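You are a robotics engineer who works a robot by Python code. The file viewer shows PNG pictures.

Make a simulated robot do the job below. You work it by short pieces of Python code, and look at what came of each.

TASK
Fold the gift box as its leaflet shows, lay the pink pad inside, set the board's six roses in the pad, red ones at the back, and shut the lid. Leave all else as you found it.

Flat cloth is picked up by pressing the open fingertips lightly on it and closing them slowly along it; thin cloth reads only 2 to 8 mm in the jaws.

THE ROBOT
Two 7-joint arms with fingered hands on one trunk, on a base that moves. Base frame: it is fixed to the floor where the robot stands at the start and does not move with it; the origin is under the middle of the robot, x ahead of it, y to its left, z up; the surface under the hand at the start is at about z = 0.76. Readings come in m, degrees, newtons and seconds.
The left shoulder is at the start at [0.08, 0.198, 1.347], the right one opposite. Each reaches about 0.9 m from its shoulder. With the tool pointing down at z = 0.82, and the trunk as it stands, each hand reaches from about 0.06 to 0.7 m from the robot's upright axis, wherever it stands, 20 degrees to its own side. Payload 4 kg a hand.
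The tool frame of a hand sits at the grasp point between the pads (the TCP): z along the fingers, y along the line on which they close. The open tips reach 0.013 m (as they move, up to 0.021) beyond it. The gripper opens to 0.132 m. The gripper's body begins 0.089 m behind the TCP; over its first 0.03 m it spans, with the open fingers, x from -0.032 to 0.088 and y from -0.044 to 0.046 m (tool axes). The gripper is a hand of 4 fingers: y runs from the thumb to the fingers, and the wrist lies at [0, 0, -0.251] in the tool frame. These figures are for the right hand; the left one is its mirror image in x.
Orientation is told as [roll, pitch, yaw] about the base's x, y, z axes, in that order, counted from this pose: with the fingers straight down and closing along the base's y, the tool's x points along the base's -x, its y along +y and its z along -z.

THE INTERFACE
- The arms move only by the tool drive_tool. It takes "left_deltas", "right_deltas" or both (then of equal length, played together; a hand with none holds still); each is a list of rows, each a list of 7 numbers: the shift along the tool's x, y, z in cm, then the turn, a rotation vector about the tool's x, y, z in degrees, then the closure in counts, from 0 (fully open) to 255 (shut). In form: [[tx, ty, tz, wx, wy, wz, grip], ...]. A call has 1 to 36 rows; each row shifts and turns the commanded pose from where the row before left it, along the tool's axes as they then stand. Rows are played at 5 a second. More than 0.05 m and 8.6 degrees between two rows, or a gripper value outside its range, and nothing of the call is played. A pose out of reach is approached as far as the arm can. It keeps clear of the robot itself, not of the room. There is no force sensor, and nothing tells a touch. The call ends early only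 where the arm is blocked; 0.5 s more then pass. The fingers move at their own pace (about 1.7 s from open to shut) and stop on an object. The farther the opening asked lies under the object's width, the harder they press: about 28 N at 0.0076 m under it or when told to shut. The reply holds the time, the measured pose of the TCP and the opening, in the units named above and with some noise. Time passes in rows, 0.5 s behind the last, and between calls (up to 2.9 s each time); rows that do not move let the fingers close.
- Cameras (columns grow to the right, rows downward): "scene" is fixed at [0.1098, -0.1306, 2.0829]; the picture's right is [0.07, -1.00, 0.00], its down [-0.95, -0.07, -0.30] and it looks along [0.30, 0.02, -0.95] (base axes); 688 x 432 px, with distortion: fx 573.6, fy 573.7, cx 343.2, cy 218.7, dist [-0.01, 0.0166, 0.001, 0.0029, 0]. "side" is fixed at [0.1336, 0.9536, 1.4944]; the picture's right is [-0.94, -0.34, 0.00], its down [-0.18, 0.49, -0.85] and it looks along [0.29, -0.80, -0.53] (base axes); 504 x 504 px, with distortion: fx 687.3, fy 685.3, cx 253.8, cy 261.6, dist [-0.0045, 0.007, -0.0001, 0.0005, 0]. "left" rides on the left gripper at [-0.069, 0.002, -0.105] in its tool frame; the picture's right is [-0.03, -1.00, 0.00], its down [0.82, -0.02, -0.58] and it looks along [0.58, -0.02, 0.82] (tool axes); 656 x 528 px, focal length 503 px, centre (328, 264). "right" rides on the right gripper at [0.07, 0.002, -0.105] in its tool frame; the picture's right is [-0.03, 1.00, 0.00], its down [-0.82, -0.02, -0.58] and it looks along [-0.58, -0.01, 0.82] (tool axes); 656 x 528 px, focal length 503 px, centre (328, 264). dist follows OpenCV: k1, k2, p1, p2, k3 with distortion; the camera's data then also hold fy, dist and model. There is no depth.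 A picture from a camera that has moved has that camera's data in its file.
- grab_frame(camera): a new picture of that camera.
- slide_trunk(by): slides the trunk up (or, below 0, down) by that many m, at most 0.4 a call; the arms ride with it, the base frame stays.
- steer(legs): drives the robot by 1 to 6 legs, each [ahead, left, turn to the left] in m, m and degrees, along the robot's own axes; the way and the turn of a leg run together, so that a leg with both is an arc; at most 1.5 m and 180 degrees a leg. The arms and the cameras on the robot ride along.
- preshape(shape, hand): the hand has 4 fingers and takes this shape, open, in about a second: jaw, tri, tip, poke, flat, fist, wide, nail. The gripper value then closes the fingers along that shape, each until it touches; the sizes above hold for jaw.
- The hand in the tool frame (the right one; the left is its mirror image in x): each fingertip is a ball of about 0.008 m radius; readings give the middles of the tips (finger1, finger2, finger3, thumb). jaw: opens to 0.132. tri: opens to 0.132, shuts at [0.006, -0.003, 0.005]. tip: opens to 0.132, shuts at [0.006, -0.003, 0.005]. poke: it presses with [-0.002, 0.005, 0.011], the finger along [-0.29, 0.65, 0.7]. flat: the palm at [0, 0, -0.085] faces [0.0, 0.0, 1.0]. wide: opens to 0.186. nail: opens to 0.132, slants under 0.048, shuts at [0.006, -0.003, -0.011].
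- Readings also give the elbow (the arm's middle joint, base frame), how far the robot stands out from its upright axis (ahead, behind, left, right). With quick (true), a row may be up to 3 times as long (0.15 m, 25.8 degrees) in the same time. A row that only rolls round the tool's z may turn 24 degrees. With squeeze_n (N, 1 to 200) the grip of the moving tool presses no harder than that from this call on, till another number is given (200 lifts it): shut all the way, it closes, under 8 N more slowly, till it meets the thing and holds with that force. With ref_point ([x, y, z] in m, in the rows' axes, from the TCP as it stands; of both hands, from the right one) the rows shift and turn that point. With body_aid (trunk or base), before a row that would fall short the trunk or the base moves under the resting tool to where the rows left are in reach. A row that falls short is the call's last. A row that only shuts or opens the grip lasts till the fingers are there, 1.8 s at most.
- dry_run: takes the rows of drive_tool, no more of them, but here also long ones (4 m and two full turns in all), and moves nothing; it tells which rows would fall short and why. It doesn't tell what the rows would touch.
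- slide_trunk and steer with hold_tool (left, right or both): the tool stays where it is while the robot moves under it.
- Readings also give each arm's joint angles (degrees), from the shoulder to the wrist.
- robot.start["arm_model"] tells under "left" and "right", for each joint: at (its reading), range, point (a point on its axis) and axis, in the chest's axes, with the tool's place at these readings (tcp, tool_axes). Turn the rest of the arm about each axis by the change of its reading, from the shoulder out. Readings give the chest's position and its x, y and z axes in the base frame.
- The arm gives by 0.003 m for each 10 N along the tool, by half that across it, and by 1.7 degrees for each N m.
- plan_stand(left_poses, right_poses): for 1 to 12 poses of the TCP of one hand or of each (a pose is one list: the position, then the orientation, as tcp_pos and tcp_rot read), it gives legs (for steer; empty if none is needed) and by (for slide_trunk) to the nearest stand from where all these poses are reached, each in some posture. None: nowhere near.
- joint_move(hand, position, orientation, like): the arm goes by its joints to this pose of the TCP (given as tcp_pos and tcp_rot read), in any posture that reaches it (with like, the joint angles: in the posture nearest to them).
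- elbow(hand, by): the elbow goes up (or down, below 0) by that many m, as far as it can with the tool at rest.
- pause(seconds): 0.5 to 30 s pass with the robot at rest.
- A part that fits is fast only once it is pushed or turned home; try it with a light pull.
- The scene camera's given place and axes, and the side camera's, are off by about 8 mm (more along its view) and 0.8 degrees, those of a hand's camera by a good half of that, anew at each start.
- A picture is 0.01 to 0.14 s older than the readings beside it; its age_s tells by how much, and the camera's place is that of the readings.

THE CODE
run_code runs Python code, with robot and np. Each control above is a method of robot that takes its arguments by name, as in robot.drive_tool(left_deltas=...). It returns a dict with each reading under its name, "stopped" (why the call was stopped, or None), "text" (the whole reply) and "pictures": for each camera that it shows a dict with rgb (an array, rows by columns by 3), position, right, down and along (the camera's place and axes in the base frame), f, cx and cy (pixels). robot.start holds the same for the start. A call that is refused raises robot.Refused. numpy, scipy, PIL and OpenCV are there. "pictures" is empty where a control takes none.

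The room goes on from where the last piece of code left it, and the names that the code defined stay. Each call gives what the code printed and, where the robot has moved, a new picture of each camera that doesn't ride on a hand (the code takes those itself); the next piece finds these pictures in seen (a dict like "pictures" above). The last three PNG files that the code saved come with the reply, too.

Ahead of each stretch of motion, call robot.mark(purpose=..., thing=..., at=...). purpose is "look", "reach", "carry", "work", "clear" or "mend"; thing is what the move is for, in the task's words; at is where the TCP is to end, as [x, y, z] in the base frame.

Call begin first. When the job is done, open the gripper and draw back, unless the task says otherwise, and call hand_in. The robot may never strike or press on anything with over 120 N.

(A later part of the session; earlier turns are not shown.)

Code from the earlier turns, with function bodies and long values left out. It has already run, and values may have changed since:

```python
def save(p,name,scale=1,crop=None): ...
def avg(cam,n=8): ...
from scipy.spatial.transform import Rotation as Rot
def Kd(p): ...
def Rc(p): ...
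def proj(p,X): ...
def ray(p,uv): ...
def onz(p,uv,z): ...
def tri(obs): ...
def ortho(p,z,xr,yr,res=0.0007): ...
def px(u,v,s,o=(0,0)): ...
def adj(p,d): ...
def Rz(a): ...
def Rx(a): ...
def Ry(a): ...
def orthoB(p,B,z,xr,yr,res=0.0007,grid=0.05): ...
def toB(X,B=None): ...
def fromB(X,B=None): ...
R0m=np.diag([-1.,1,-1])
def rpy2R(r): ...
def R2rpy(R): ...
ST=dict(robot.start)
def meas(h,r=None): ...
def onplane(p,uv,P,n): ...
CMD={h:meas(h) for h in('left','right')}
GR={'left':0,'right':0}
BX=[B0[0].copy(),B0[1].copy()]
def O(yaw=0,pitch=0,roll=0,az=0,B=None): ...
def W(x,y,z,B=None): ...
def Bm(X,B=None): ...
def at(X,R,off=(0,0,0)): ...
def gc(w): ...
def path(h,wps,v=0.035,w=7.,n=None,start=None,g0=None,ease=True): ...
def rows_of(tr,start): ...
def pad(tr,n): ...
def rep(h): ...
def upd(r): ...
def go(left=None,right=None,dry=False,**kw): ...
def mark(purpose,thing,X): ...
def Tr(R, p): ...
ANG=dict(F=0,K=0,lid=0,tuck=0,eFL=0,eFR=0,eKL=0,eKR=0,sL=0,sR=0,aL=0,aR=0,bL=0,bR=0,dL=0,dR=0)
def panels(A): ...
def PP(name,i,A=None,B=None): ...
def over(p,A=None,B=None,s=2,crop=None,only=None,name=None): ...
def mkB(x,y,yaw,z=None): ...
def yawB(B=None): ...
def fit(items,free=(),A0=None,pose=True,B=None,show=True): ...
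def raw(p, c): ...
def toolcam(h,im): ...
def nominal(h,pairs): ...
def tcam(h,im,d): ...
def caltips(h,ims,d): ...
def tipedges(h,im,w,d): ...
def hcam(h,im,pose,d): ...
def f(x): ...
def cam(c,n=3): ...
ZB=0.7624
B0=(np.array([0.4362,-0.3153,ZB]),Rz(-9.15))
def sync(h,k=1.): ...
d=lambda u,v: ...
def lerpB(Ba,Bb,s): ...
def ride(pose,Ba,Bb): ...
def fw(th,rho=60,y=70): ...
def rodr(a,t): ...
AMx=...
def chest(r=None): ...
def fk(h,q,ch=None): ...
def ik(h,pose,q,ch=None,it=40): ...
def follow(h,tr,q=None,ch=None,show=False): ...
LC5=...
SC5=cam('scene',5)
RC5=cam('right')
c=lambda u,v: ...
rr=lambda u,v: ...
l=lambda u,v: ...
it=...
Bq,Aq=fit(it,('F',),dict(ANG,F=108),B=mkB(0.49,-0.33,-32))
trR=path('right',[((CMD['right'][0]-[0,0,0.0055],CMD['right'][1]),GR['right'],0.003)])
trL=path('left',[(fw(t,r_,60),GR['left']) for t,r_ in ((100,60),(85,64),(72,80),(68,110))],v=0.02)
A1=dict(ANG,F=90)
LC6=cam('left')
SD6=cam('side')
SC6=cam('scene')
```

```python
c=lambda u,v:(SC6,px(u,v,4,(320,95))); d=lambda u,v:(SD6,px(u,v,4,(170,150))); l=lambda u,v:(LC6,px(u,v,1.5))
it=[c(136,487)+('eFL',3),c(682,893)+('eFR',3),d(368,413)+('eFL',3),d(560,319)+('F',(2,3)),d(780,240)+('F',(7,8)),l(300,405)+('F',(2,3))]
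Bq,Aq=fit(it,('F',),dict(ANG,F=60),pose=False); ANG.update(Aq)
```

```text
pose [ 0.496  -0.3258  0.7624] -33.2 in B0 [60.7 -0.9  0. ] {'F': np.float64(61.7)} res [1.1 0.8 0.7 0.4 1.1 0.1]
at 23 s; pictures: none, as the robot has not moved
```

```python
def finger(w,shape='jaw'):
    tip=np.array([w/2+8,5.]); dip=tip+[0,-24.]; base=np.array([33,-90.])
    if shape=='wide' and w>100: tip[1]=5-18*((w-100)/86)**1.5; dip=tip+[0,-24.]
    d=dip-base; L=min(np.linalg.norm(d),81.9); a=(46**2-36**2+L*L)/(2*L); hh=np.sqrt(46**2-a*a); e=d/np.linalg.norm(d)
    return np.array([base,base+a*e+hh*np.array([e[1],-e[0]]),dip,tip])
def spheres(h,pose,w,pts=None,shape='jaw'):
    sx=1 if h=='right' else -1; S=[];N=[]; F=finger(w,shape)
    ch=np.concatenate([np.linspace(F[0],F[1],5)[:-1],np.linspace(F[1],F[2],5)[:-1],np.linspace(F[2],F[3],4)]); rad=[10,9.5,9.5,9.5,11,9,9,9,10,8.5,8,8]
    for x in(18,-18):
        for sy in(1,-1):
            for i,((y,z),r_) in enumerate(zip(ch,rad)): S.append((x,sy*y,z,r_)); N.append('tip' if i>=9 else 'fing')
    for x in(-20,0,20):
        for y in(-30,0,30):
            for z in(-102,-125): S.append((x,y,z,16)); N.append('body')
    S+=[(0,0,-150,36),(0,0,-185,36),(0,0,-215,42),(0,0,-255,56),(sx*74,0,-112,19),(sx*50,0,-115,10),(-sx*36,0,-130,14)]; N+=['body','body','wrist','wrist','cam','cam','body']
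    S=np.array(S,float)/1000; C=S[:,:3]@pose[1].T+pose[0]; r_=S[:,3]
    if pts is not None:
        A=np.concatenate([np.linspace(pts[5],pts[3],7)[1:-1],np.linspace(pts[3],pts[2],3)[:-1],np.linspace(pts[2],pts[1],3)]); C=np.r_[C,A]; r_=np.r_[r_,[.05]*5,[.07]*5]; N+=['fore']*5+['elbow']*5
    return C,r_,np.array(N)
def polydist(C,P):
    n=np.cross(P[1]-P[0],P[2]-P[0]); n/=np.linalg.norm(n); dz=(C-P[0])@n; e1=(P[1]-P[0])/np.linalg.norm(P[1]-P[0]); e2=np.cross(n,e1)
    q=np.c_[(C-P[0])@e1,(C-P[0])@e2]; V=np.c_[(P-P[0])@e1,(P-P[0])@e2]; ins=np.zeros(len(C),bool); dm=np.full(len(C),9.)
    for i in range(len(V)):
        a,b=V[i],V[(i+1)%len(V)]; t=np.clip((q-a)@(b-a)/((b-a)@(b-a)),0,1); dm=np.minimum(dm,np.linalg.norm(q-a-t[:,None]*(b-a),axis=1))
        ins^=((a[1]>q[:,1])!=(b[1]>q[:,1]))&(q[:,0]<(b[0]-a[0])*(q[:,1]-a[1])/(b[1]-a[1]+1e-12)+a[0])
    return np.where(ins,np.abs(dz),np.hypot(dz,dm))
ENV={'table':fromB(np.array([(-113,-900,-1.6),(470,-900,-1.6),(470,1400,-1.6),(-113,1400,-1.6)])/1000,B0),
     'leaflet':fromB(np.array([(158,665,0),(191,244,0),(340,257,262),(307,678,262)])/1000,B0),
     'wall':fromB(np.array([(470,-900,0),(470,1400,0),(470,1400,900),(470,-900,900)])/1000,B0),
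     'rack':fromB(np.array([(-215,-265,-700),(-215,-900,-700),(-215,-900,1200),(-215,-265,1200)])/1000,B0),
     'rack2':fromB(np.array([(-215,-265,-700),(-900,-265,-700),(-900,-265,1200),(-215,-265,1200)])/1000,B0)}
def clear(h,tr,AB=None,q=None,ch=None,lim=25,shape='jaw',wmax=132,skip=()):
    Q,E,PT=follow(h,tr,q,ch,show=True); best={}
    for i,t in enumerate(tr):
        C,r_,N=spheres(h,t[:2],wmax*(1-t[2]/255),PT[i],shape); obs=dict(ENV)
        if AB is not None:
            A,B=AB[min(i,len(AB)-1)] if isinstance(AB,list) else AB
            obs.update({k:fromB(P/1000,B) for k,P in panels(A).items() if not k.startswith('slot')})
        for k,P in obs.items():
            if k in skip: continue
            d_=(polydist(C,P)-r_)*1000
            for nme in set(N):
                m=d_[N==nme].min()
                if m<lim and m<best.get((k,nme),(99,))[0]: best[(k,nme)]=(round(m),i)
    print('  ',{f'{k[0]}/{k[1]}':v for k,v in sorted(best.items(),key=lambda a:a[1])}); return Q
def chT(dz): c,C=chest(); return c+[0,0,dz],C
def B0pose(x,y,rel,z=0): return mkB(*fromB([x/1000,y/1000,0],B0)[:2],-9.15+rel,ZB+z/1000)
def earpose(B,th,beta,gam,r=41,d=47):
    Rw=Ry(-th); Re=Rw@Rx(beta); X=np.array([76,0,-0.8])+Rw@(np.array([r,118.5,0])+Rx(beta)@np.array([0,d,0]))
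    return W(*X,B=B),B[1]@Re@Rz(-gam)@Rx(-90)@R0m
for rel,dz,gam in[(10,-0.1,15),(15,-0.1,15),(15,0,15),(25,0,15),(25,-0.05,15),(20,-0.1,20)]:
    Bg=B0pose(-20,20,rel); Be=B0pose(-25,235,5)
    q0,e,_=ik('left',earpose(Bg,0,30,gam),[-10,30,20,70,100,120,-120],chT(dz),200)
    TH=np.linspace(0,125,18); Bs=[lerpB(Bg,Be,np.clip((t-60)/65,0,1)) for t in TH]; be=np.interp(TH,[0,60,125],[30,15,0])
    print(rel,dz,gam,np.round(q0),round(e,1))
    clear('left',[earpose(B,t,b,gam)+(255,) for B,t,b in zip(Bs,TH,be)],[(dict(ANG,K=t,eKL=b),B) for B,t,b in zip(Bs,TH,be)],q0,chT(dz),skip=('eKL',))
```

```text
10 -0.1 15 [ -14.   39.  -14.   84.  164.  155. -136.] 143.0
left maxerr 274.8 at 17 margins [84. 66. 12.  6.  0.  8.  0.] end [ -23.   -0.  -14.  141.  164.   91. -172.] maxstep 13.0
   {'bL/fing': (-3, 17), 'table/fing': (-1, 17), 'table/tip': (5, 0), 'sL/tip': (5, 17), 'bL/body': (5, 17), 'sL/fing': (6, 17), 'table/body': (7, 17), 'bL/tip': (17, 17)}
15 -0.1 15 [ -14.   36.  -13.   88.  164.  151. -129.] 137.7
left maxerr 267.1 at 17 margins [78. 62. 13. 11.  0. 13.  0.] end [ -25.   -4.  -13.  136.  164.   82. -172.] maxstep 15.0
   {'bL/fing': (-3, 17), 'table/fing': (-1, 17), 'table/tip': (5, 0), 'sL/tip': (5, 17), 'bL/body': (5, 17), 'sL/fing': (6, 17), 'table/body': (7, 17), 'bL/tip': (17, 17)}
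15 0 15 [ -15.   32.  -17.   95.  164.  148. -125.] 197.8
left maxerr 309.7 at 17 margins [83. 67.  9.  9.  0. 15.  0.] end [ -23.    1.  -17.  137.  164.   92. -172.] maxstep 12.0
   {'bL/fing': (-3, 17), 'table/fing': (-1, 17), 'table/tip': (5, 0), 'sL/tip': (5, 17), 'bL/body': (5, 17), 'sL/fing': (6, 17), 'table/body': (7, 17), 'bL/tip': (17, 17)}
25 0 15 [ -17.   24.  -15.  107.  164.  139. -107.] 193.9
left maxerr 196.0 at 3 margins [67. 69.  0. 22.  0. 24. 63.] end [  17.   36.   -9.   25.  109. -112.  -39.] maxstep 133.0
   {'bL/fing': (-3, 17), 'table/fing': (-1, 17), 'table/tip': (5, 0), 'sL/tip': (5, 17), 'bL/body': (5, 17), 'sL/fing': (6, 17), 'table/body': (7, 17), 'bL/tip': (17, 17)}
25 -0.05 15 [ -17.   25.  -13.  103.  164.  139. -109.] 160.1
left maxerr 160.5 at 1 margins [65. 34. 10.  1.  0. 24. 63.] end [  17.   19.   23.   17.  111. -115.  -31.] maxstep 124.0
   {'bL/fing': (-3, 17), 'table/fing': (-1, 17), 'table/tip': (5, 0), 'sL/tip': (5, 17), 'bL/body': (5, 17), 'sL/fing': (6, 17), 'table/body': (7, 17), 'bL/tip': (17, 17)}
20 -0.1 20 [ -13.   35.  -13.   87.  164.  154. -131.] 132.0
left maxerr 246.8 at 17 margins [76. 61. 13. 13.  0. 10.  0.] end [ -25.   -5.  -13.  133.  164.   77. -172.] maxstep 16.0
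   {'bL/fing': (1, 17), 'table/fing': (2, 0), 'table/tip': (4, 0), 'sL/tip': (5, 17), 'sL/fing': (8, 17), 'bL/body': (13, 17), 'table/body': (14, 17), 'bL/tip': (17, 17)}
at 23 s; pictures: none, as the robot has not moved
```

```python
rng=np.random.default_rng(0)
def allik(h,pose,ch=None,n=24):
    out=[]; lim=AMx[h]['lim']
    for i in range(n):
        q=np.r_[rng.uniform(-40,40),rng.uniform(0,50),rng.uniform(0,40),rng.uniform(40,100),rng.uniform(-150,150),rng.choice([-1,1])*rng.uniform(40,140),rng.uniform(-150,150)]
        q,e,_=ik(h,pose,q,ch,60)
        if e<0.5 and not any(np.abs(q-o)[4:].max()<25 for o in out): out.append(q)
    return out
for rel,dz,gam in[(10,-0.1,15),(15,-0.05,15),(20,0,15),(20,-0.1,20)]:
    Bg=B0pose(-20,20,rel); Be=B0pose(-25,235,5)
    TH=np.linspace(0,122,18); Bs=[lerpB(Bg,Be,np.clip((t-60)/62,0,1)) for t in TH]; be=np.interp(TH,[0,60,122],[30,15,0])
    print('==',rel,dz,gam)
    for q0 in allik('left',earpose(Bg,0,30,gam),chT(dz)):
        print(np.round(q0))
        clear('left',[earpose(B,t,b,gam)+(255,) for B,t,b in zip(Bs,TH,be)],[(dict(ANG,K=t,eKL=b),B) for B,t,b in zip(Bs,TH,be)],q0,chT(dz),skip=('eKL',))
```

```text
== 10 -0.1 15
[ -13.   37.   17.   17.   93. -101.  111.]
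left maxerr 0.1 at 1 margins [90. 63. 43. 15. 47. 41. 61.] end [  17.   12.   19.   46.  117. -123.   -6.] maxstep 11.0
   {'bL/fing': (0, 17), 'table/fing': (2, 17), 'table/tip': (5, 0), 'sL/tip': (6, 17), 'sL/fing': (7, 17), 'bL/body': (8, 17), 'table/body': (10, 17), 'bL/tip': (18, 17)}
[ -13.   45.  -10.   42. -152.  105. -128.]
left maxerr 268.2 at 17 margins [94. 74.  9. 12. 11. 59.  0.] end [  -1.    8.  -17.  135. -153.   95. -172.] maxstep 12.0
   {'bL/fing': (0, 17), 'table/fing': (2, 17), 'table/tip': (5, 0), 'sL/tip': (6, 17), 'sL/fing': (7, 17), 'bL/body': (8, 17), 'table/body': (10, 17), 'bL/tip': (18, 17)}
== 15 -0.05 15
[-12.  37.  -5.  39.  92. -96. 111.]
left maxerr 0.0 at 2 margins [90. 74. 16. 37. 51. 45. 61.] end [  17.   30.  -10.   47.  113. -119.  -18.] maxstep 10.0
   {'bL/fing': (0, 17), 'table/fing': (2, 17), 'table/tip': (5, 0), 'sL/tip': (6, 17), 'sL/fing': (7, 17), 'bL/body': (8, 17), 'table/body': (10, 17), 'bL/tip': (18, 17)}
[ -12.   34.    1.   35. -146.   96. -127.]
left maxerr 256.0 at 17 margins [93. 63. 16. 24.  7. 68.  0.] end [  -8.   -3.  -10.  123. -157.   75. -172.] maxstep 13.0
   {'bL/fing': (0, 17), 'table/fing': (2, 17), 'table/tip': (5, 0), 'sL/tip': (6, 17), 'sL/fing': (7, 17), 'bL/body': (8, 17), 'table/body': (10, 17), 'bL/tip': (18, 17)}
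== 20 0 15
[ -12.   33.   -2.   32. -139.   86. -129.]
left maxerr 271.5 at 17 margins [92. 66. 10. 24.  7. 78.  0.] end [ -10.   -0.  -16.  123. -157.   71. -172.] maxstep 14.0
   {'bL/fing': (0, 17), 'table/fing': (2, 17), 'table/tip': (5, 0), 'sL/tip': (6, 17), 'sL/fing': (7, 17), 'bL/body': (8, 17), 'table/body': (10, 17), 'bL/tip': (18, 17)}
[-12.  30.  10.  17.  91. -84.  96.]
left maxerr 14.9 at 17 margins [90. 60. 15. 15. 55. 53. 76.] end [  17.   39.  -11.   22.  108. -111.  -38.] maxstep 15.0
   {'bL/fing': (0, 17), 'table/fing': (2, 17), 'table/tip': (5, 0), 'sL/tip': (6, 17), 'sL/fing': (7, 17), 'bL/body': (8, 17), 'table/body': (10, 17), 'bL/tip': (18, 17)}
== 20 -0.1 20
[ -11.   14.   43.   17.   93. -100.  117.]
left maxerr 0.0 at 1 margins [90. 44. 39. 15. 53. 46. 55.] end [  17.    3.   33.   43.  111. -118.   -7.] maxstep 9.0
   {'table/fing': (2, 0), 'bL/fing': (3, 17), 'table/tip': (4, 0), 'sL/tip': (6, 17), 'sL/fing': (10, 17), 'bL/body': (16, 17), 'table/body': (17, 17), 'bL/tip': (18, 17)}
[ -11.   25.    4.   56. -152.  107. -117.]
left maxerr 222.8 at 17 margins [92. 64.  3. 15.  2. 57.  0.] end [ -11.    2.  -23.  132. -162.   71. -172.] maxstep 21.0
   {'table/fing': (2, 0), 'bL/fing': (3, 17), 'table/tip': (4, 0), 'sL/tip': (6, 17), 'sL/fing': (10, 17), 'bL/body': (16, 17), 'table/body': (17, 17), 'bL/tip': (18, 17)}
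at 23 s; pictures: none, as the robot has not moved
```

```python
from scipy.optimize import minimize
def sag(h,wallang,k,rho=0.45):
    L=[.152,.074,.149,.068]; m=np.array([.0816,.027,.046,.014])*rho*9.81
    def geo(x):
        a=np.cumsum(x); z=h+np.r_[0,np.cumsum(np.array(L)*np.sin(a))]; return a,z
    def E(x):
        a,z=geo(x); return 1e3*(m@((z[:-1]+z[1:])/2)+k/2*(np.radians(wallang)+x[0]-np.radians(62))**2+k/2*(x[1:]**2).sum())
    s=minimize(E,np.zeros(4),constraints=dict(type='ineq',fun=lambda x:geo(x)[1][1:]*100)); a,z=geo(s.x); return np.round(z*1000),np.round(np.degrees(a))
for h,wa in[(.04,62),(.06,62),(.04,52),(.06,55),(.03,50)]:
    print(h,wa,[sag(h,wa,k) for k in(.12,.3)])
Bg=B0pose(-30,-15,14)
def fpinch(B,ang=62,rho=48,y=-15,back=0,lift=0):
    a=np.radians(ang); return W(-76-(rho+back)*np.cos(a),y,(rho+back)*np.sin(a)-0.8+lift,B=B),O(yaw=90,pitch=-(90-ang),B=B)
up=np.array([0,0,.1])
pre=fpinch(BX,back=62); 
trR1=path('right',[((CMD['right'][0]+[0,0,.05],CMD['right'][1]),GR['right']),((W(-40,-35,150),O(yaw=35,pitch=-8)),gc(70)),((pre[0]+up,pre[1]),gc(44))],w=8)
Q=clear('right',trR1,(ANG,BX))
trR2=path('right',[(fpinch(BX),gc(30))],start=pre,g0=gc(44))
Q=clear('right',trR2,(ANG,BX),Q[-1],chT(-.1))
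ss=np.linspace(0,1,15)[1:]; Bs=[lerpB(BX,Bg,s_) for s_ in ss]
Q=clear('right',[fpinch(B)+(255,) for B in Bs]+[fpinch(Bg,ang=55,lift=50)+(255,)],None,Q[-1],chT(-.1))
for B in Bs[::2]: print(round(min(polydist(fromB(P/1000,B),ENV['leaflet']).min() for P in [np.concatenate([np.linspace(P[i-1],P[i],12) for i in range(len(P))]) for P in panels(ANG).values()])*1000),end=' ')
```

```text
0.04 62 [(array([40.,  8., -0., -0., -0.]), array([-12.,  -6.,  -0.,  -0.])), (array([40., 18.,  9.,  1.,  0.]), array([-8., -7., -3., -1.]))]
0.06 62 [(array([60., 18.,  5.,  0.,  0.]), array([-16., -10.,  -2.,   0.])), (array([60., 34., 22.,  5., -0.]), array([-10.,  -9.,  -6.,  -4.]))]
0.04 52 [(array([40., 12.,  3.,  0.,  0.]), array([-10.,  -7.,  -1.,   0.])), (array([40., 28., 20.,  5.,  0.]), array([-4., -6., -6., -4.]))]
0.06 55 [(array([60., 23.,  9.,  0.,  0.]), array([-14., -11.,  -4.,   0.])), (array([60., 41., 30.,  8., -0.]), array([-7., -9., -8., -7.]))]
0.03 50 [(array([30.,  8.,  0.,  0.,  0.]), array([-8., -6., -0., -0.])), (array([30., 23., 16.,  4.,  0.]), array([-3., -5., -5., -3.]))]
right maxerr 0.1 at 0 margins [ 84.  27.  39.  24.  23.  20. 119.] end [  2. -39.  38. 123. 125. 121. -15.] maxstep 10.0
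   {'floor/tip': (5, 0), 'table/tip': (7, 0), 'sR/tip': (10, 0)}
right maxerr 0.0 at 0 margins [101.  30.  56.  27.  31.  50. 160.] end [  6. -33.  30. 117. 133. 108. -10.] maxstep 6.0
   {'F/fing': (13, 1), 'F/tip': (14, 1), 'table/tip': (20, 1)}
right maxerr 0.1 at 14 margins [43. 26. 27.  3.  0. 30. 68.] end [  64.  -22.    1.  144.  164.  134. -104.] maxstep 10.0
   {}
9 10 44 79 83 61 38
at 23 s; pictures: none, as the robot has not moved
```

```python
Be=B0pose(-25,235,5)
for yy,dz in[(-60,-.06),(-85,-.06),(-85,-.08)]:
    print('==',yy,dz)
    q0=ik('right',fpinch(BX,y=yy),[6,-33,30,117,133,108,-10],chT(dz))[0]
    clear('right',[fpinch(B,y=yy)+(255,) for B in Bs]+[fpinch(Bg,ang=57,y=yy,lift=65)+(255,)],None,q0,chT(dz),lim=60)
    TH=np.linspace(0,122,18); Bs2=[lerpB(Bg,Be,np.clip((t-60)/62,0,1)) for t in TH]; be=np.interp(TH,[0,60,122],[30,15,0])
    q0=ik('left',earpose(Bg,0,30,18),[-12,37,-5,39,92,-96,111],chT(dz))[0]
    clear('left',[earpose(B,t,b,18)+(255,) for B,t,b in zip(Bs2,TH,be)],[(dict(ANG,K=t,eKL=b),B) for B,t,b in zip(Bs2,TH,be)],q0,chT(dz),skip=('eKL','table','sL','bL'),lim=60)
# wrist flip candidates
def jclear(h,qa,qb,AB=None,w=40):
    out={}; 
    for s_ in np.linspace(0,1,21):
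        p,R,pts,_=fk(h,np.array(qa)*(1-s_)+np.array(qb)*s_); C,r_,N=spheres(h,(p,R),w,pts); obs=dict(ENV)
        if AB: obs.update({k:fromB(P/1000,AB[1]) for k,P in panels(AB[0]).items() if not k.startswith('slot')})
        for k,P in obs.items(): out[k]=min(out.get(k,999),round((polydist(C,P)-r_).min()*1000))
        o='right' if h=='left' else 'left'; po,Ro,ptso,_=fk(o,ST[o+'_joint angles']); C2,r2,_=spheres(o,(po,Ro),100,ptso)
        out['other']=min(out.get('other',999),round((np.linalg.norm(C[:,None]-C2[None],axis=2)-r_[:,None]-r2[None]).min()*1000))
        if round(s_*20)%5==0: print(Bm(p,B0),end=' ')
    print({k:v for k,v in out.items() if v<120})
for pos in[(-20,290,190),(-60,330,200)]:
    pose=(W(*pos,B=B0),earpose(Bg,0,40,10)[1]); qb=ik('left',pose,[-12,10,10,70,92,-96,111],None,80); print(np.round(qb[0]),qb[1]); jclear('left',ST['left_joint angles'],qb[0],(ANG,BX))
```

```text
== -60 -0.06
right maxerr 3.7 at 11 margins [41. 30.  8.  8.  0. 30. 65.] end [  66.  -15.    1.  135.  162.  134. -107.] maxstep 14.0
   {'table/tip': (27, 0), 'table/fing': (46, 0)}
left maxerr 0.1 at 0 margins [88. 73. 19. 32. 52. 46. 61.] end [  17.   24.   -7.   57.  112. -118.  -12.] maxstep 12.0
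   {'K/tip': (29, 0), 'dL/tip': (30, 10), 'lid/tip': (38, 0), 'dL/fing': (38, 17), 'floor/tip': (40, 17), 'K/fing': (50, 17), 'lid/fing': (56, 0), 'dL/cam': (57, 14)}
== -85 -0.06
right maxerr 1.9 at 10 margins [39. 31. 13. 12.  0. 27. 62.] end [  68.   -9.   -3.  134.  161.  137. -110.] maxstep 14.0
   {'table/tip': (27, 0), 'table/fing': (46, 0), 'rack2/wrist': (53, 14), 'rack/wrist': (57, 14)}
left maxerr 0.1 at 0 margins [88. 73. 19. 32. 52. 46. 61.] end [  17.   24.   -7.   57.  112. -118.  -12.] maxstep 12.0
   {'K/tip': (29, 0), 'dL/tip': (30, 10), 'lid/tip': (38, 0), 'dL/fing': (38, 17), 'floor/tip': (40, 17), 'K/fing': (50, 17), 'lid/fing': (56, 0), 'dL/cam': (57, 14)}
== -85 -0.08
right maxerr 0.0 at 9 margins [39. 29. 17. 13.  2. 20. 59.] end [  68.   -9.    1.  134.  157.  144. -113.] maxstep 15.0
   {'table/tip': (27, 0), 'table/fing': (46, 0), 'rack2/wrist': (53, 14), 'rack/wrist': (57, 14)}
left maxerr 0.1 at 0 margins [88. 72. 21. 40. 50. 44. 53.] end [  17.   21.   -5.   63.  114. -120.   -6.] maxstep 9.0
   {'K/tip': (29, 0), 'dL/tip': (30, 10), 'lid/tip': (38, 0), 'dL/fing': (38, 17), 'floor/tip': (40, 17), 'K/fing': (50, 17), 'lid/fing': (56, 0), 'dL/cam': (57, 14)}
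[  -4.   -1.   31.   77.  100. -131.  158.] 0.0006455110028094106
[-15.5 100.4 115.9] [118.7 139.3 307.5] [ 92.3 138.5 420.2] [ 25.4 148.2 351.9] [-20. 290. 190.] {'table': 91, 'floor': 100, 'F': 27, 'eFL': 41, 'sL': 104, 'other': 36}
[   2.  -16.   51.   72.  107. -139.  159.] 0.0011380840373776573
[-15.5 100.4 115.9] [118.2 154.  311.1] [ 82.6 166.7 427.1] [  2.8 184.2 359.7] [-60. 330. 200.] {'table': 91, 'floor': 100, 'F': 27, 'eFL': 41, 'sL': 104, 'other': 36}
at 23 s; pictures: none, as the robot has not moved
```

```python
dz=-.08
for yw in(90,-90):
  for yy in(-70,):
    P_=fpinch(BX,y=yy); P_=(P_[0],O(yaw=yw,pitch=-28))
    for q0 in allik('right',P_,chT(dz)):
        print('==',yw,yy,np.round(q0))
        tr=[ride(P_,BX,B)+(255,) for B in Bs]; tr+=[(tr[-1][0]+[0,0,.065],tr[-1][1],255)]
        Q=clear('right',tr,None,q0,chT(dz),lim=60)
        tr2=path('right',[((W(-60,-200,120,Be),O(yaw=yw,B=Be)),0),((W(0,-238,14,Be),O(yaw=yw,B=Be)),0)],start=tr[-1][:2])
        clear('right',tr2,None,Q[-1],chT(dz),lim=60)
```

```text
== 90 -70 [ 19. -52.  52. 102. 147.  90. -12.]
right maxerr 0.0 at 9 margins [45. 15. 19. 14.  2. 15. 59.] end [  62.  -13.    7.  133.  147.  149. -113.] maxstep 22.0
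   {'table/tip': (27, 0), 'table/fing': (46, 0)}
right maxerr 0.0 at 4 margins [53. 18. 11. 17. 25. 12. 63.] end [ 19. -20.  55.  68. 133. 130. -62.] maxstep 24.0
   {'table/tip': (3, 9), 'table/fing': (25, 9)}
== 90 -70 [  19.  -28.   14.  126.   25. -102. -135.]
right maxerr 41.5 at 13 margins [45. 36. 21.  9. 74. 14.  0.] end [  62.   -9.    1.  136.   90. -150. -169.] maxstep 9.0
   {'table/tip': (27, 0), 'table/fing': (46, 0)}
right maxerr 0.0 at 8 margins [53. 18. 11. 14. 77. 11. 11.] end [  19.  -19.   53.   69.   48. -131. -147.] maxstep 28.0
   {'table/tip': (3, 9), 'table/fing': (25, 9)}
== -90 -70 [  19.  -27.   11.  127.   25. -102.   45.]
right maxerr 0.0 at 14 margins [ 45.  38.  36.  18.  80.  20. 133.] end [  62.  -22.   24.  123.   84. -144.    4.] maxstep 19.0
   {'table/tip': (27, 0), 'table/fing': (46, 0)}
right maxerr 0.0 at 0 margins [ 53.  18.  11.  23.  83.  12. 119.] end [  19.  -19.   53.   69.   48. -131.   33.] maxstep 22.0
   {'table/tip': (3, 9), 'table/fing': (25, 9)}
== -90 -70 [ 19. -20.  -1. 134. 141. 104. 160.]
right maxerr 0.0 at 10 margins [45. 41. 19. 14.  2. 15. 17.] end [ 62. -13.   7. 133. 147. 149.  67.] maxstep 22.0
   {'table/tip': (27, 0), 'table/fing': (46, 0)}
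right maxerr 0.0 at 4 margins [53. 18. 11. 17. 25. 12. 54.] end [ 19. -20.  55.  68. 133. 130. 118.] maxstep 24.0
   {'table/tip': (3, 9), 'table/fing': (25, 9)}
at 23 s; pictures: none, as the robot has not moved
```

```python
sync('left')
up=np.array([0,0,.08]); pre=fpinch(BX,y=-70,back=50)
trR1=path('right',[((CMD['right'][0]+[0,0,.045],CMD['right'][1]),GR['right']),((W(-45,-60,135),O(yaw=38,pitch=-8)),gc(70)),((pre[0]+up,pre[1]),gc(44))],w=8)
pL1=(W(-45,200,235,B0),Rot.from_rotvec(-np.radians(28)*BX[1][:,1]).as_matrix()@CMD['left'][1])
trL1=path('left',[(pL1,gc(36))],v=0.03)
Q=clear('left',trL1,(ANG,BX),lim=60)
poseL=(W(-25,290,200,B0),earpose(Bg,0,40,10)[1]); qb=ik('left',poseL,[-4,-1,31,77,100,-131,158],None,80); print(np.round(qb[0])); jclear('left',Q[-1],qb[0],(ANG,BX))
r=go(left=trL1,right=trR1,dry=True)
if 'every row' in r['text']:
    mark('reach','gift box front wall',pre[0]); go(left=trL1,right=trR1)
```

```text
left maxerr 0.0 at 2 margins [51. 44. 32. 25. 24. 92. 94.] end [-51. -22.   6. 122. 139.  44. -66.] maxstep 6.0
   {'F/tip': (37, 0), 'eFL/tip': (55, 0), 'F/fing': (57, 0)}
[  -4.   -6.   40.   73.  101. -131.  158.]
[-45. 200. 235.] [ 11.8 188.4 379.9] [ -7.6 152.4 421.9] [-24.1 158.6 334.2] [-25. 290. 200.] {'other': 115}
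dry 17 every row is in reach
left fingertips at the last pose, as now bent (base frame): [[0.439, -0.105, 1.011], [0.428, -0.103, 0.977], [0.418, -0.12, 0.979], [0.428, -0.122, 1.013]]
right fingertips at the last pose, as now bent (base frame): [[0.302, -0.304, 0.894], [0.322, -0.275, 0.895], [0.409, -0.331, 0.95], [0.388, -0.361, 0.949]]
left tcp(box) [-178.2  141.8  234.3] err [ 0.2  1.4 -0.7] [-0.2 -0.2 -0.1] open 0.0353 q [-51.1, -23.0, 7.2, 121.7, 139.1, 43.1, -65.7]
right tcp(box) [-125.1  -70.3  163.6] err [-3.1 -0.3 -2.1] [0.4 0.  0.2] open 0.0455 q [17.8, -42.0, 31.0, 126.5, 139.1, 107.1, -20.2]
at 28 s; pictures: scene, side
```

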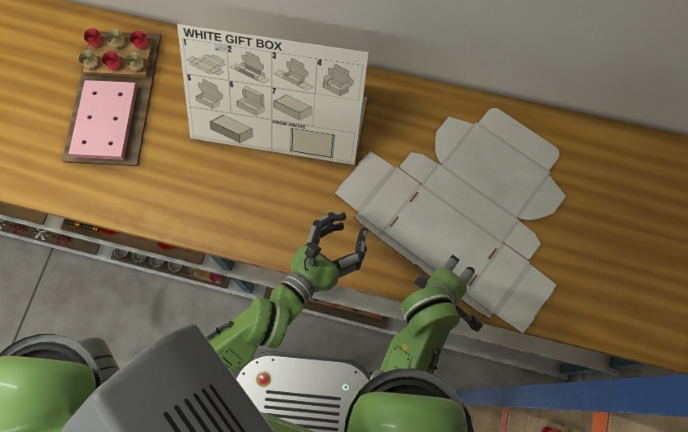

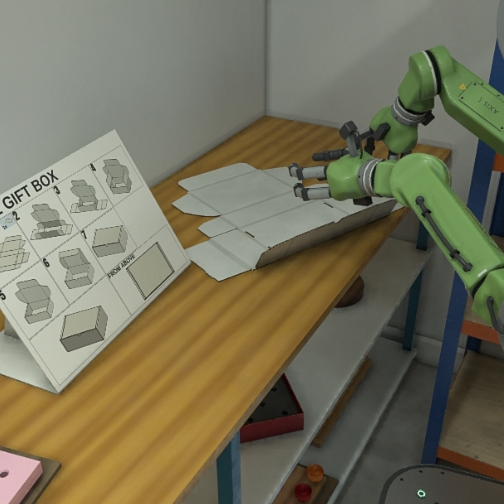

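```python
def jmove(h,pose,like):
    r=robot.joint_move(hand=h,position=[float(x) for x in pose[0]],orientation=[float(x) for x in R2rpy(pose[1])],like=[float(x) for x in like]); upd(r); CMD[h]=(pose[0].copy(),pose[1].copy())
    if r['stopped']: print('STOPPED',r['stopped'])
    rep(h); return r
def trunk(dz):
    r=robot.slide_trunk(by=dz); upd(r)
    for h in CMD: CMD[h]=(CMD[h][0]+[0,0,dz],CMD[h][1]); rep(h)
    return r
mark('reach','gift box back ear',poseL[0]-up)
r=jmove('left',poseL,qb[0])
r=trunk(-0.08); print(r['text'])
RC7=cam('right'); over(RC7,s=1.5,name='a.png');
```

```text
left tcp(box) [-196.8  231.1  201.3] err [-0.   0.4  1.3] [ 0.2 -0.   0.1] open 0.0355 q [-4.3, -4.8, 36.5, 77.4, 101.4, -132.3, 159.5]
left tcp(box) [-196.   229.7  175.4] err [ 0.8 -1.  55.4] [ 0.2 -0.   0.1] open 0.0355 q [-4.3, -5.3, 37.2, 76.8, 101.0, -131.9, 158.9]
right tcp(box) [-123.5  -70.6  138.7] err [-1.5 -0.6 53. ] [-0.2 -0.2  0.2] open 0.0454 q [17.2, -37.5, 23.6, 130.2, 138.0, 108.1, -20.5]
time: 33.3
left_tcp_pos: [0.4577, -0.0263, 0.9378]
left_tcp_rot: [-50.3, 6.3, -2.7]
left_opening: 0.0355
left_shape: jaw
left_fingertips: [[-0.0184, 0.0256, 0.0046], [0.0172, 0.026, 0.0046], [0.0184, -0.0255, 0.0045], [-0.0181, -0.0258, 0.0051]]
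left_joint angles: [-4.3, -5.3, 37.2, 76.8, 101.0, -131.9, 158.9]
left_elbow: [0.1844, 0.1883, 1.0339]
right_tcp_pos: [0.354, -0.3173, 0.9011]
right_tcp_rot: [-28.2, 0.2, 57.0]
right_opening: 0.0454
right_shape: jaw
right_fingertips: [[0.0177, 0.0291, 0.0049], [-0.017, 0.0303, 0.0052], [-0.0183, -0.0301, 0.0047], [0.018, -0.0311, 0.0044]]
right_joint angles: [17.2, -37.5, 23.6, 130.2, 138.0, 108.1, -20.5]
right_elbow: [-0.0214, -0.1656, 1.0216]
right hand out of reach, approached as far as the arm can: row 1 (row 1: the arm would meet the robot's body; short by 0.055 m and 0.0 degrees)
trunk travel left (down, up): [-0.73, 0.11]
robot x, y, heading: [-0.0001, -0.0014, 0.2]
stands out: [0.566, 0.275, 0.275, 0.367]
chest position: [0.0016, 0.0003, 1.326]
chest axes: [[1.0, 0.0, -0.0012], [0.0, 1.0, 0.0002], [0.0012, -0.0002, 1.0]]
at 33 s; pictures: scene, side, a.png
```

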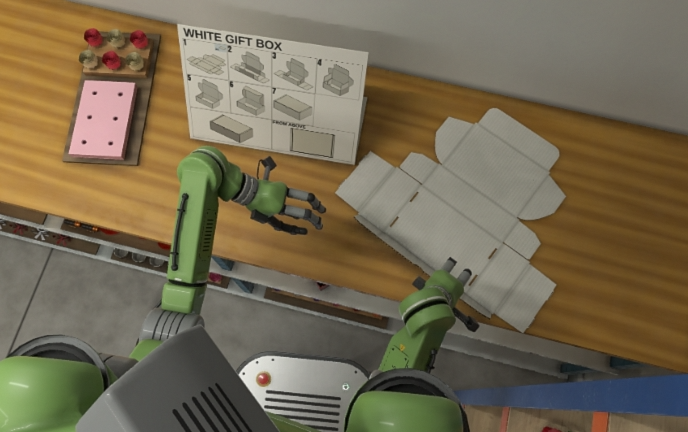

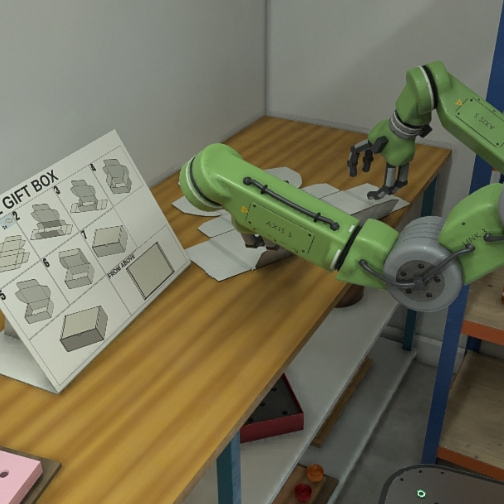

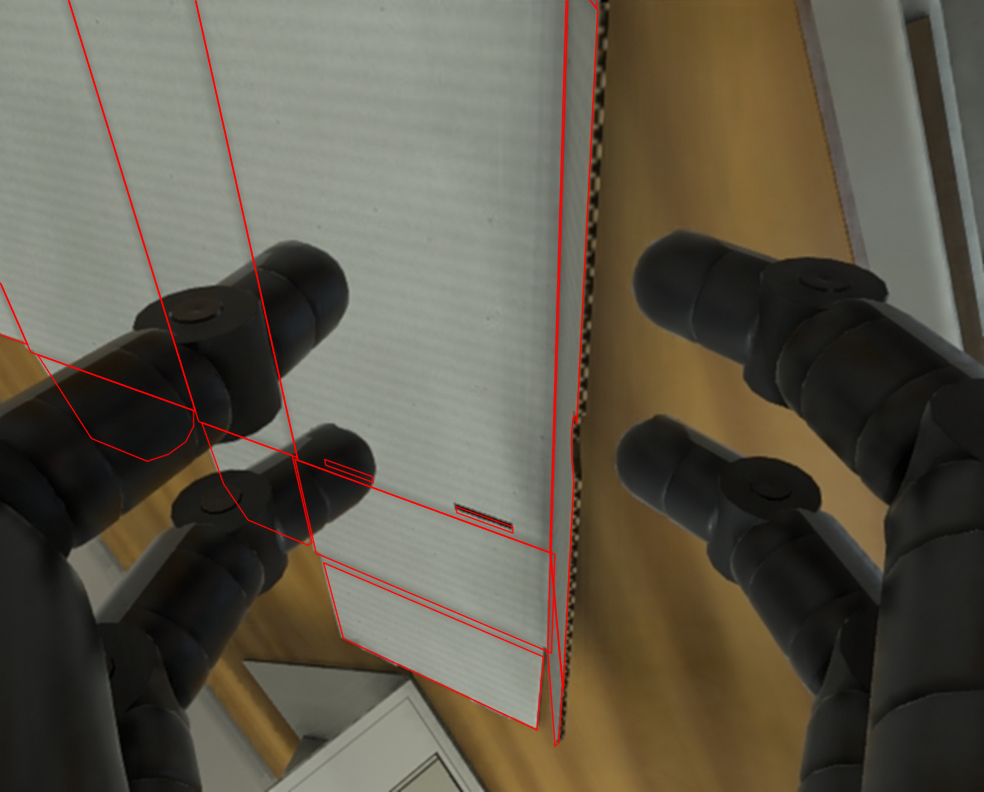

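```python
def resync(h): CMD[h]=meas(h)
resync('left'); resync('right')
def plan_drag(Bg,yy=-70,ang=57,lift=65):
    tr1=path('right',[(fpinch(BX,y=yy,back=45),gc(40)),(fpinch(BX,y=yy),gc(26),0.015)],v=0.025)
    n=16; a=np.linspace(0,1,n+1)[1:]; se=a*a*(3-2*a); tr2=[]
    for s_,a_ in zip(se,a):
        B=lerpB(BX,Bg,s_); B[0]=B[0]-B0[1][:,0]*0.018*np.sin(np.pi*s_); k=np.clip((a_-0.45)/0.55,0,1); k=k*k*(3-2*k)
        tr2.append(fpinch(B,ang=62+(ang-62)*k,y=yy,lift=lift*k)+(255,))
    return tr1,tr2
tr1,tr2=plan_drag(Bg)
go(right=tr1+tr2,dry=True)
trL=path('left',[(earpose(Bg,0,30,18),255)])
TH=np.linspace(0,122,18)[1:]; Bs2=[lerpB(Bg,Be,np.clip((t-60)/62,0,1)) for t in TH]; be=np.interp(TH,[0,60,122],[30,15,0])
go(left=trL+[earpose(B,t,b,18)+(255,) for B,t,b in zip(Bs2,TH,be)],dry=True);
```

```text
dry 23 right hand would fall short: row 2, 3, 4, 10, 11, 12, 13, 14, 15, 16, 17, 18, 19, 20, 21, 22 (row 2: the arm would meet the robot's body; short by 0.022 m and 0.0 degrees; another posture of the arm reaches the last pose; with body_aid the robot looks for a place from which the rows are in reach)
right fingertips at the last pose, as now bent (base frame): [[0.286, -0.422, 0.847], [0.283, -0.386, 0.847], [0.333, -0.382, 0.88], [0.337, -0.418, 0.88]]
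dry 25 left hand would fall short: row 8 (row 8: the arm is stretched; short by 0.011 m and 1.0 degrees; another posture of the arm reaches the last pose; with body_aid the robot looks for a place from which the rows are in reach)
left fingertips at the last pose, as now bent (base frame): [[0.528, 0.071, 0.823], [0.547, 0.081, 0.794], [0.503, 0.084, 0.766], [0.484, 0.075, 0.795]]
at 33 s; pictures: scene, side
```

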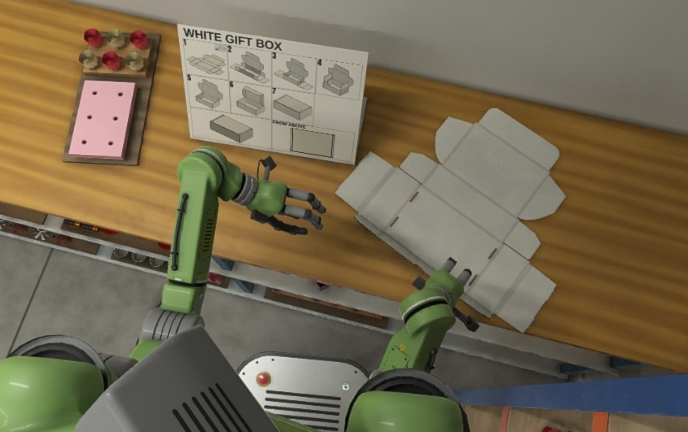

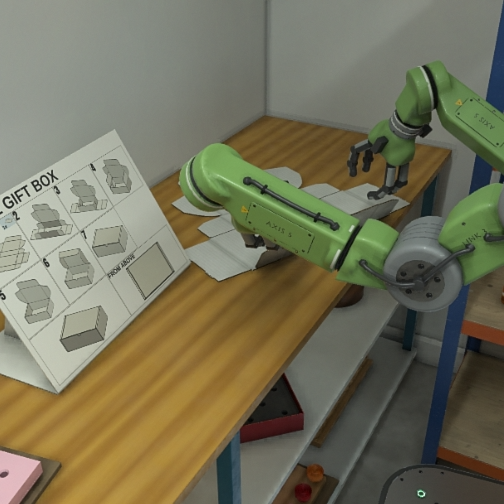

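```python
def chH(head,z,x=0,y=0): return np.array([x+0.001,y,z]),Rz(head)
def bodygap(h,Q,ch):
    out=[]
    for q in Q:
        pts=(fk(h,q,ch)[2]-ch[0])@ch[1]; out.append(min(np.hypot(max(0,p[0]+0.07),max(0,abs(p[1])-0.08)) for p in pts[2:4]))
    return np.round(np.array(out)*1000)
print('now',bodygap('right',[ST['right_joint angles']],chest()))
for h,wa in[(.09,72),(.11,75),(.08,66)]: print(h,wa,[sag(h,wa,k) for k in(.12,.3)])
for head,z,rel,cx,ang in[(-9.15,1.286,10,-25,70),(-9.15,1.276,5,-25,70),(-15,1.286,5,-20,66)]:
    ch=chH(head,z); Bg=B0pose(cx,-5,rel); print('==',head,z,rel)
    tr1,tr2=plan_drag(Bg,ang=ang,lift=90)
    Q=clear('right',tr1+tr2,None,None,ch,lim=60); print(bodygap('right',Q,ch))
    TH=np.linspace(0,122,18); Bs2=[lerpB(Bg,Be,np.clip((t-60)/62,0,1)) for t in TH]; be=np.interp(TH,[0,60,122],[30,15,0])
    q0=ik('left',earpose(Bg,0,30,18),[-12,37,-5,39,92,-96,111],ch)[0]
    Q=clear('left',[earpose(B,t,b,18)+(255,) for B,t,b in zip(Bs2,TH,be)],None,q0,ch,skip=('table',),lim=60)
    pts=fk('left',Q[0],ch)[2]; print('reach',np.linalg.norm(pts[5]-pts[1]))
```

```text
now [96.]
0.09 72 [(array([90., 31., 11.,  0.,  0.]), array([-23., -15.,  -4.,  -0.])), (array([90., 47., 30.,  7.,  0.]), array([-16., -13.,  -9.,  -6.]))]
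0.11 75 [(array([110.,  42.,  19.,   1.,   0.]), array([-26., -18.,  -7.,  -1.])), (array([110.,  60.,  40.,  11.,   0.]), array([-19., -16., -11.,  -9.]))]
0.08 66 [(array([80., 28., 11., -0., -0.]), array([-20., -14.,  -4.,  -0.])), (array([80., 46., 30.,  8., -0.]), array([-13., -12.,  -9.,  -7.]))]
== -9.15 1.286 10
right maxerr 0.0 at 6 margins [72. 34. 31. 15.  5. 13. 73.] end [ 35. -21.  30. 120. 133. 150. -99.] maxstep 9.0
   {'table/tip': (21, 6), 'table/fing': (40, 6)}
[125. 126. 127. 128. 129. 131. 132. 131. 128. 124. 119. 110. 101.  95.
  92.  98. 111. 128. 138. 142. 144. 135. 127.]
left maxerr 0.0 at 2 margins [78. 72. 21. 34. 49. 40. 59.] end [  29.   17.   -5.   65.  115. -124.   -7.] maxstep 11.0
   {'leaflet/cam': (44, 0)}
reach 0.6354930441065633
== -9.15 1.276 5
right maxerr 0.0 at 6 margins [73. 34. 35. 15.  7. 14. 79.] end [ 33. -26.  35. 121. 132. 150. -93.] maxstep 9.0
   {'table/tip': (21, 6), 'table/fing': (40, 6)}
[125. 126. 127. 128. 129. 131. 132. 131. 128. 125. 120. 112. 103.  95.
  90.  93. 104. 119. 125. 127. 128. 122. 116.]
left maxerr 56.8 at 11 margins [78. 51.  0.  0. 54. 51. 72.] end [  29.   63.  -26.    2.  106. -113.  -49.] maxstep 16.0
   {'leaflet/cam': (26, 0), 'leaflet/wrist': (52, 0)}
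reach 0.6463010704644829
== -15 1.286 5
right maxerr 0.1 at 22 margins [81. 37. 36. 17.  7. 24. 89.] end [ 26. -18.  19. 128. 141. 140. -83.] maxstep 7.0
   {'table/tip': (21, 6), 'table/fing': (40, 6)}
[140. 140. 141. 142. 143. 144. 145. 144. 142. 139. 135. 129. 125. 119.
 114. 113. 119. 128. 133. 135. 137. 138. 139.]
left maxerr 59.3 at 11 margins [70. 53.  0.  0. 54. 49. 71.] end [  37.   61.  -26.    2.  105. -115.  -50.] maxstep 23.0
   {'leaflet/cam': (22, 0), 'leaflet/wrist': (48, 0)}
reach 0.6469187797902014
at 33 s; pictures: none, as the robot has not moved
```

```python
mark('reach','gift box front wall',fpinch(BX,y=-70,back=45)[0])
r=robot.steer(legs=[[0,0,-9.3]],hold_tool='both'); upd(r); print(r['stopped']); rep('left'); rep('right')
r=trunk(-0.04); print(r['text']); resync('left'); resync('right')
RC7=cam('right'); over(RC7,s=1.5,name='a.png')
Bg=B0pose(-25,-12,14)
def plan_drag(Bg,yy=-70,ang=74,lift=95):
    tr1=path('right',[(fpinch(BX,y=yy,back=42),gc(40)),(fpinch(BX,y=yy),gc(26),0.015)],v=0.025)
    n=16; a=np.linspace(0,1,n+1)[1:]; se=a*a*(3-2*a); tr2=[]; sm=lambda k:(lambda k:k*k*(3-2*k))(np.clip(k,0,1))
    for s_,a_ in zip(se,a):
        B=lerpB(BX,Bg,s_); B[0]=B[0]-B0[1][:,0]*0.012*np.sin(np.pi*s_)
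        tr2.append(fpinch(B,ang=62+(ang-62)*sm(a_/0.45),y=yy,lift=lift*sm((a_-0.25)/0.75))+(255,))
    return tr1,tr2
tr1,tr2=plan_drag(Bg); go(right=tr1+tr2,dry=True);
```

```text
None
left tcp(box) [-197.   230.4  176.6] err [-0.9  0.7  1.2] [-0.4  0.1 -0.1] open 0.0355 q [7.1, -13.2, 41.4, 81.0, 104.2, -135.4, 160.7]
right tcp(box) [-123.3  -70.5  139. ] err [0.2 0.  0.3] [-0.2  0.1 -0.2] open 0.0454 q [2.4, -32.3, 25.4, 124.8, 133.4, 111.8, -17.7]
left tcp(box) [-198.   229.3  136.4] err [-2.  -0.5  1. ] [-0.4  0.1 -0.1] open 0.0355 q [7.1, -13.0, 40.9, 81.4, 104.2, -135.4, 160.7]
right tcp(box) [-123.9  -70.2   99.3] err [-0.4  0.4  0.6] [-0.2  0.1 -0.2] open 0.0454 q [2.4, -32.3, 25.3, 125.0, 133.5, 111.7, -17.6]
time: 36.3
left_tcp_pos: [0.4558, -0.0256, 0.8988]
left_tcp_rot: [-50.6, 6.6, -2.8]
left_opening: 0.0355
left_shape: jaw
left_fingertips: [[-0.0184, 0.0256, 0.0046], [0.0172, 0.026, 0.0046], [0.0184, -0.0255, 0.0045], [-0.0181, -0.0258, 0.0051]]
left_joint angles: [7.1, -13.0, 40.9, 81.4, 104.2, -135.4, 160.7]
left_elbow: [0.1856, 0.1769, 0.9911]
right_tcp_pos: [0.3539, -0.3168, 0.8617]
right_tcp_rot: [-28.1, 0.4, 56.8]
right_opening: 0.0454
right_shape: jaw
right_fingertips: [[0.0177, 0.0291, 0.0049], [-0.017, 0.0303, 0.0052], [-0.0183, -0.0301, 0.0047], [0.018, -0.0311, 0.0044]]
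right_joint angles: [2.4, -32.3, 25.3, 125.0, 133.5, 111.7, -17.6]
right_elbow: [-0.0245, -0.1919, 0.9718]
trunk travel left (down, up): [-0.695, 0.145]
robot x, y, heading: [-0.0007, -0.0003, -9.3]
stands out: [0.547, 0.275, 0.302, 0.32]
chest position: [0.0012, 0.0, 1.2854]
chest axes: [[0.9868, -0.1618, -0.001], [0.1618, 0.9868, 0.0], [0.001, -0.0002, 1.0]]
dry 22 every row is in reach
right fingertips at the last pose, as now bent (base frame): [[0.3, -0.421, 0.89], [0.297, -0.385, 0.89], [0.354, -0.38, 0.906], [0.358, -0.416, 0.906]]
at 36 s; pictures: scene, side, a.png
```

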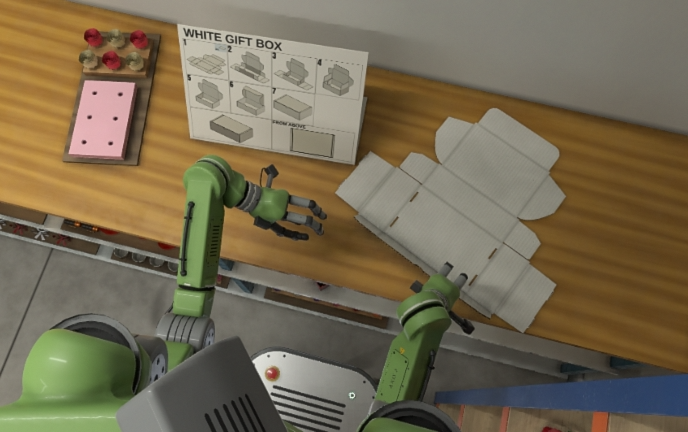

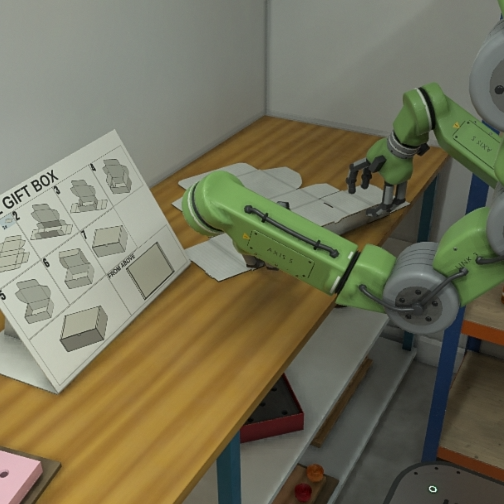

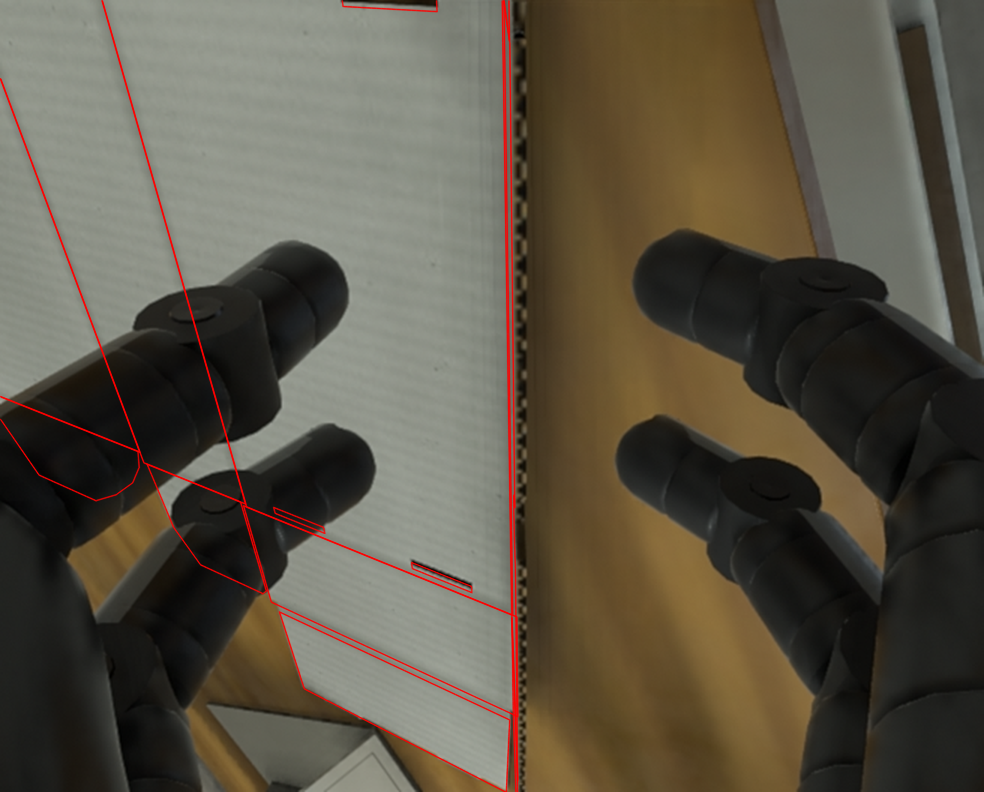

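```python
mark('reach','gift box front wall',tr1[-1][0])
go(right=tr1+[tr1[-1][:2]+(255,)],squeeze_n=25)
print(ST['right_opening'])
mark('carry','gift box blank',tr2[-1][0])
go(right=tr2); BX[:]=Bg
SC8=cam('scene',4); SD8=cam('side',4); LC8=cam('left'); RC8=cam('right')
save(SC8,'a.png',4,(290,105,570,355)); save(LC8,'b.png',1.5); save(RC8,'c.png',1.5)
```

```text
right tcp(box) [-100.3  -70.6   42.9] err [-1.8 -0.6  1.3] [ 0.2  0.2 -0. ] open 0.0 q [5.0, -27.3, 18.5, 117.1, 141.4, 98.1, -11.8]
0.0
right tcp(box) [-100.9 -156.5  140.5] err [ 0.  -1.3  0.2] [ 0.1 -0.   0. ] open 0.0 q [34.5, -29.4, 52.6, 101.7, 131.2, 150.2, -104.2]
at 44 s; pictures: scene, side, a.png, b.png, c.png
```

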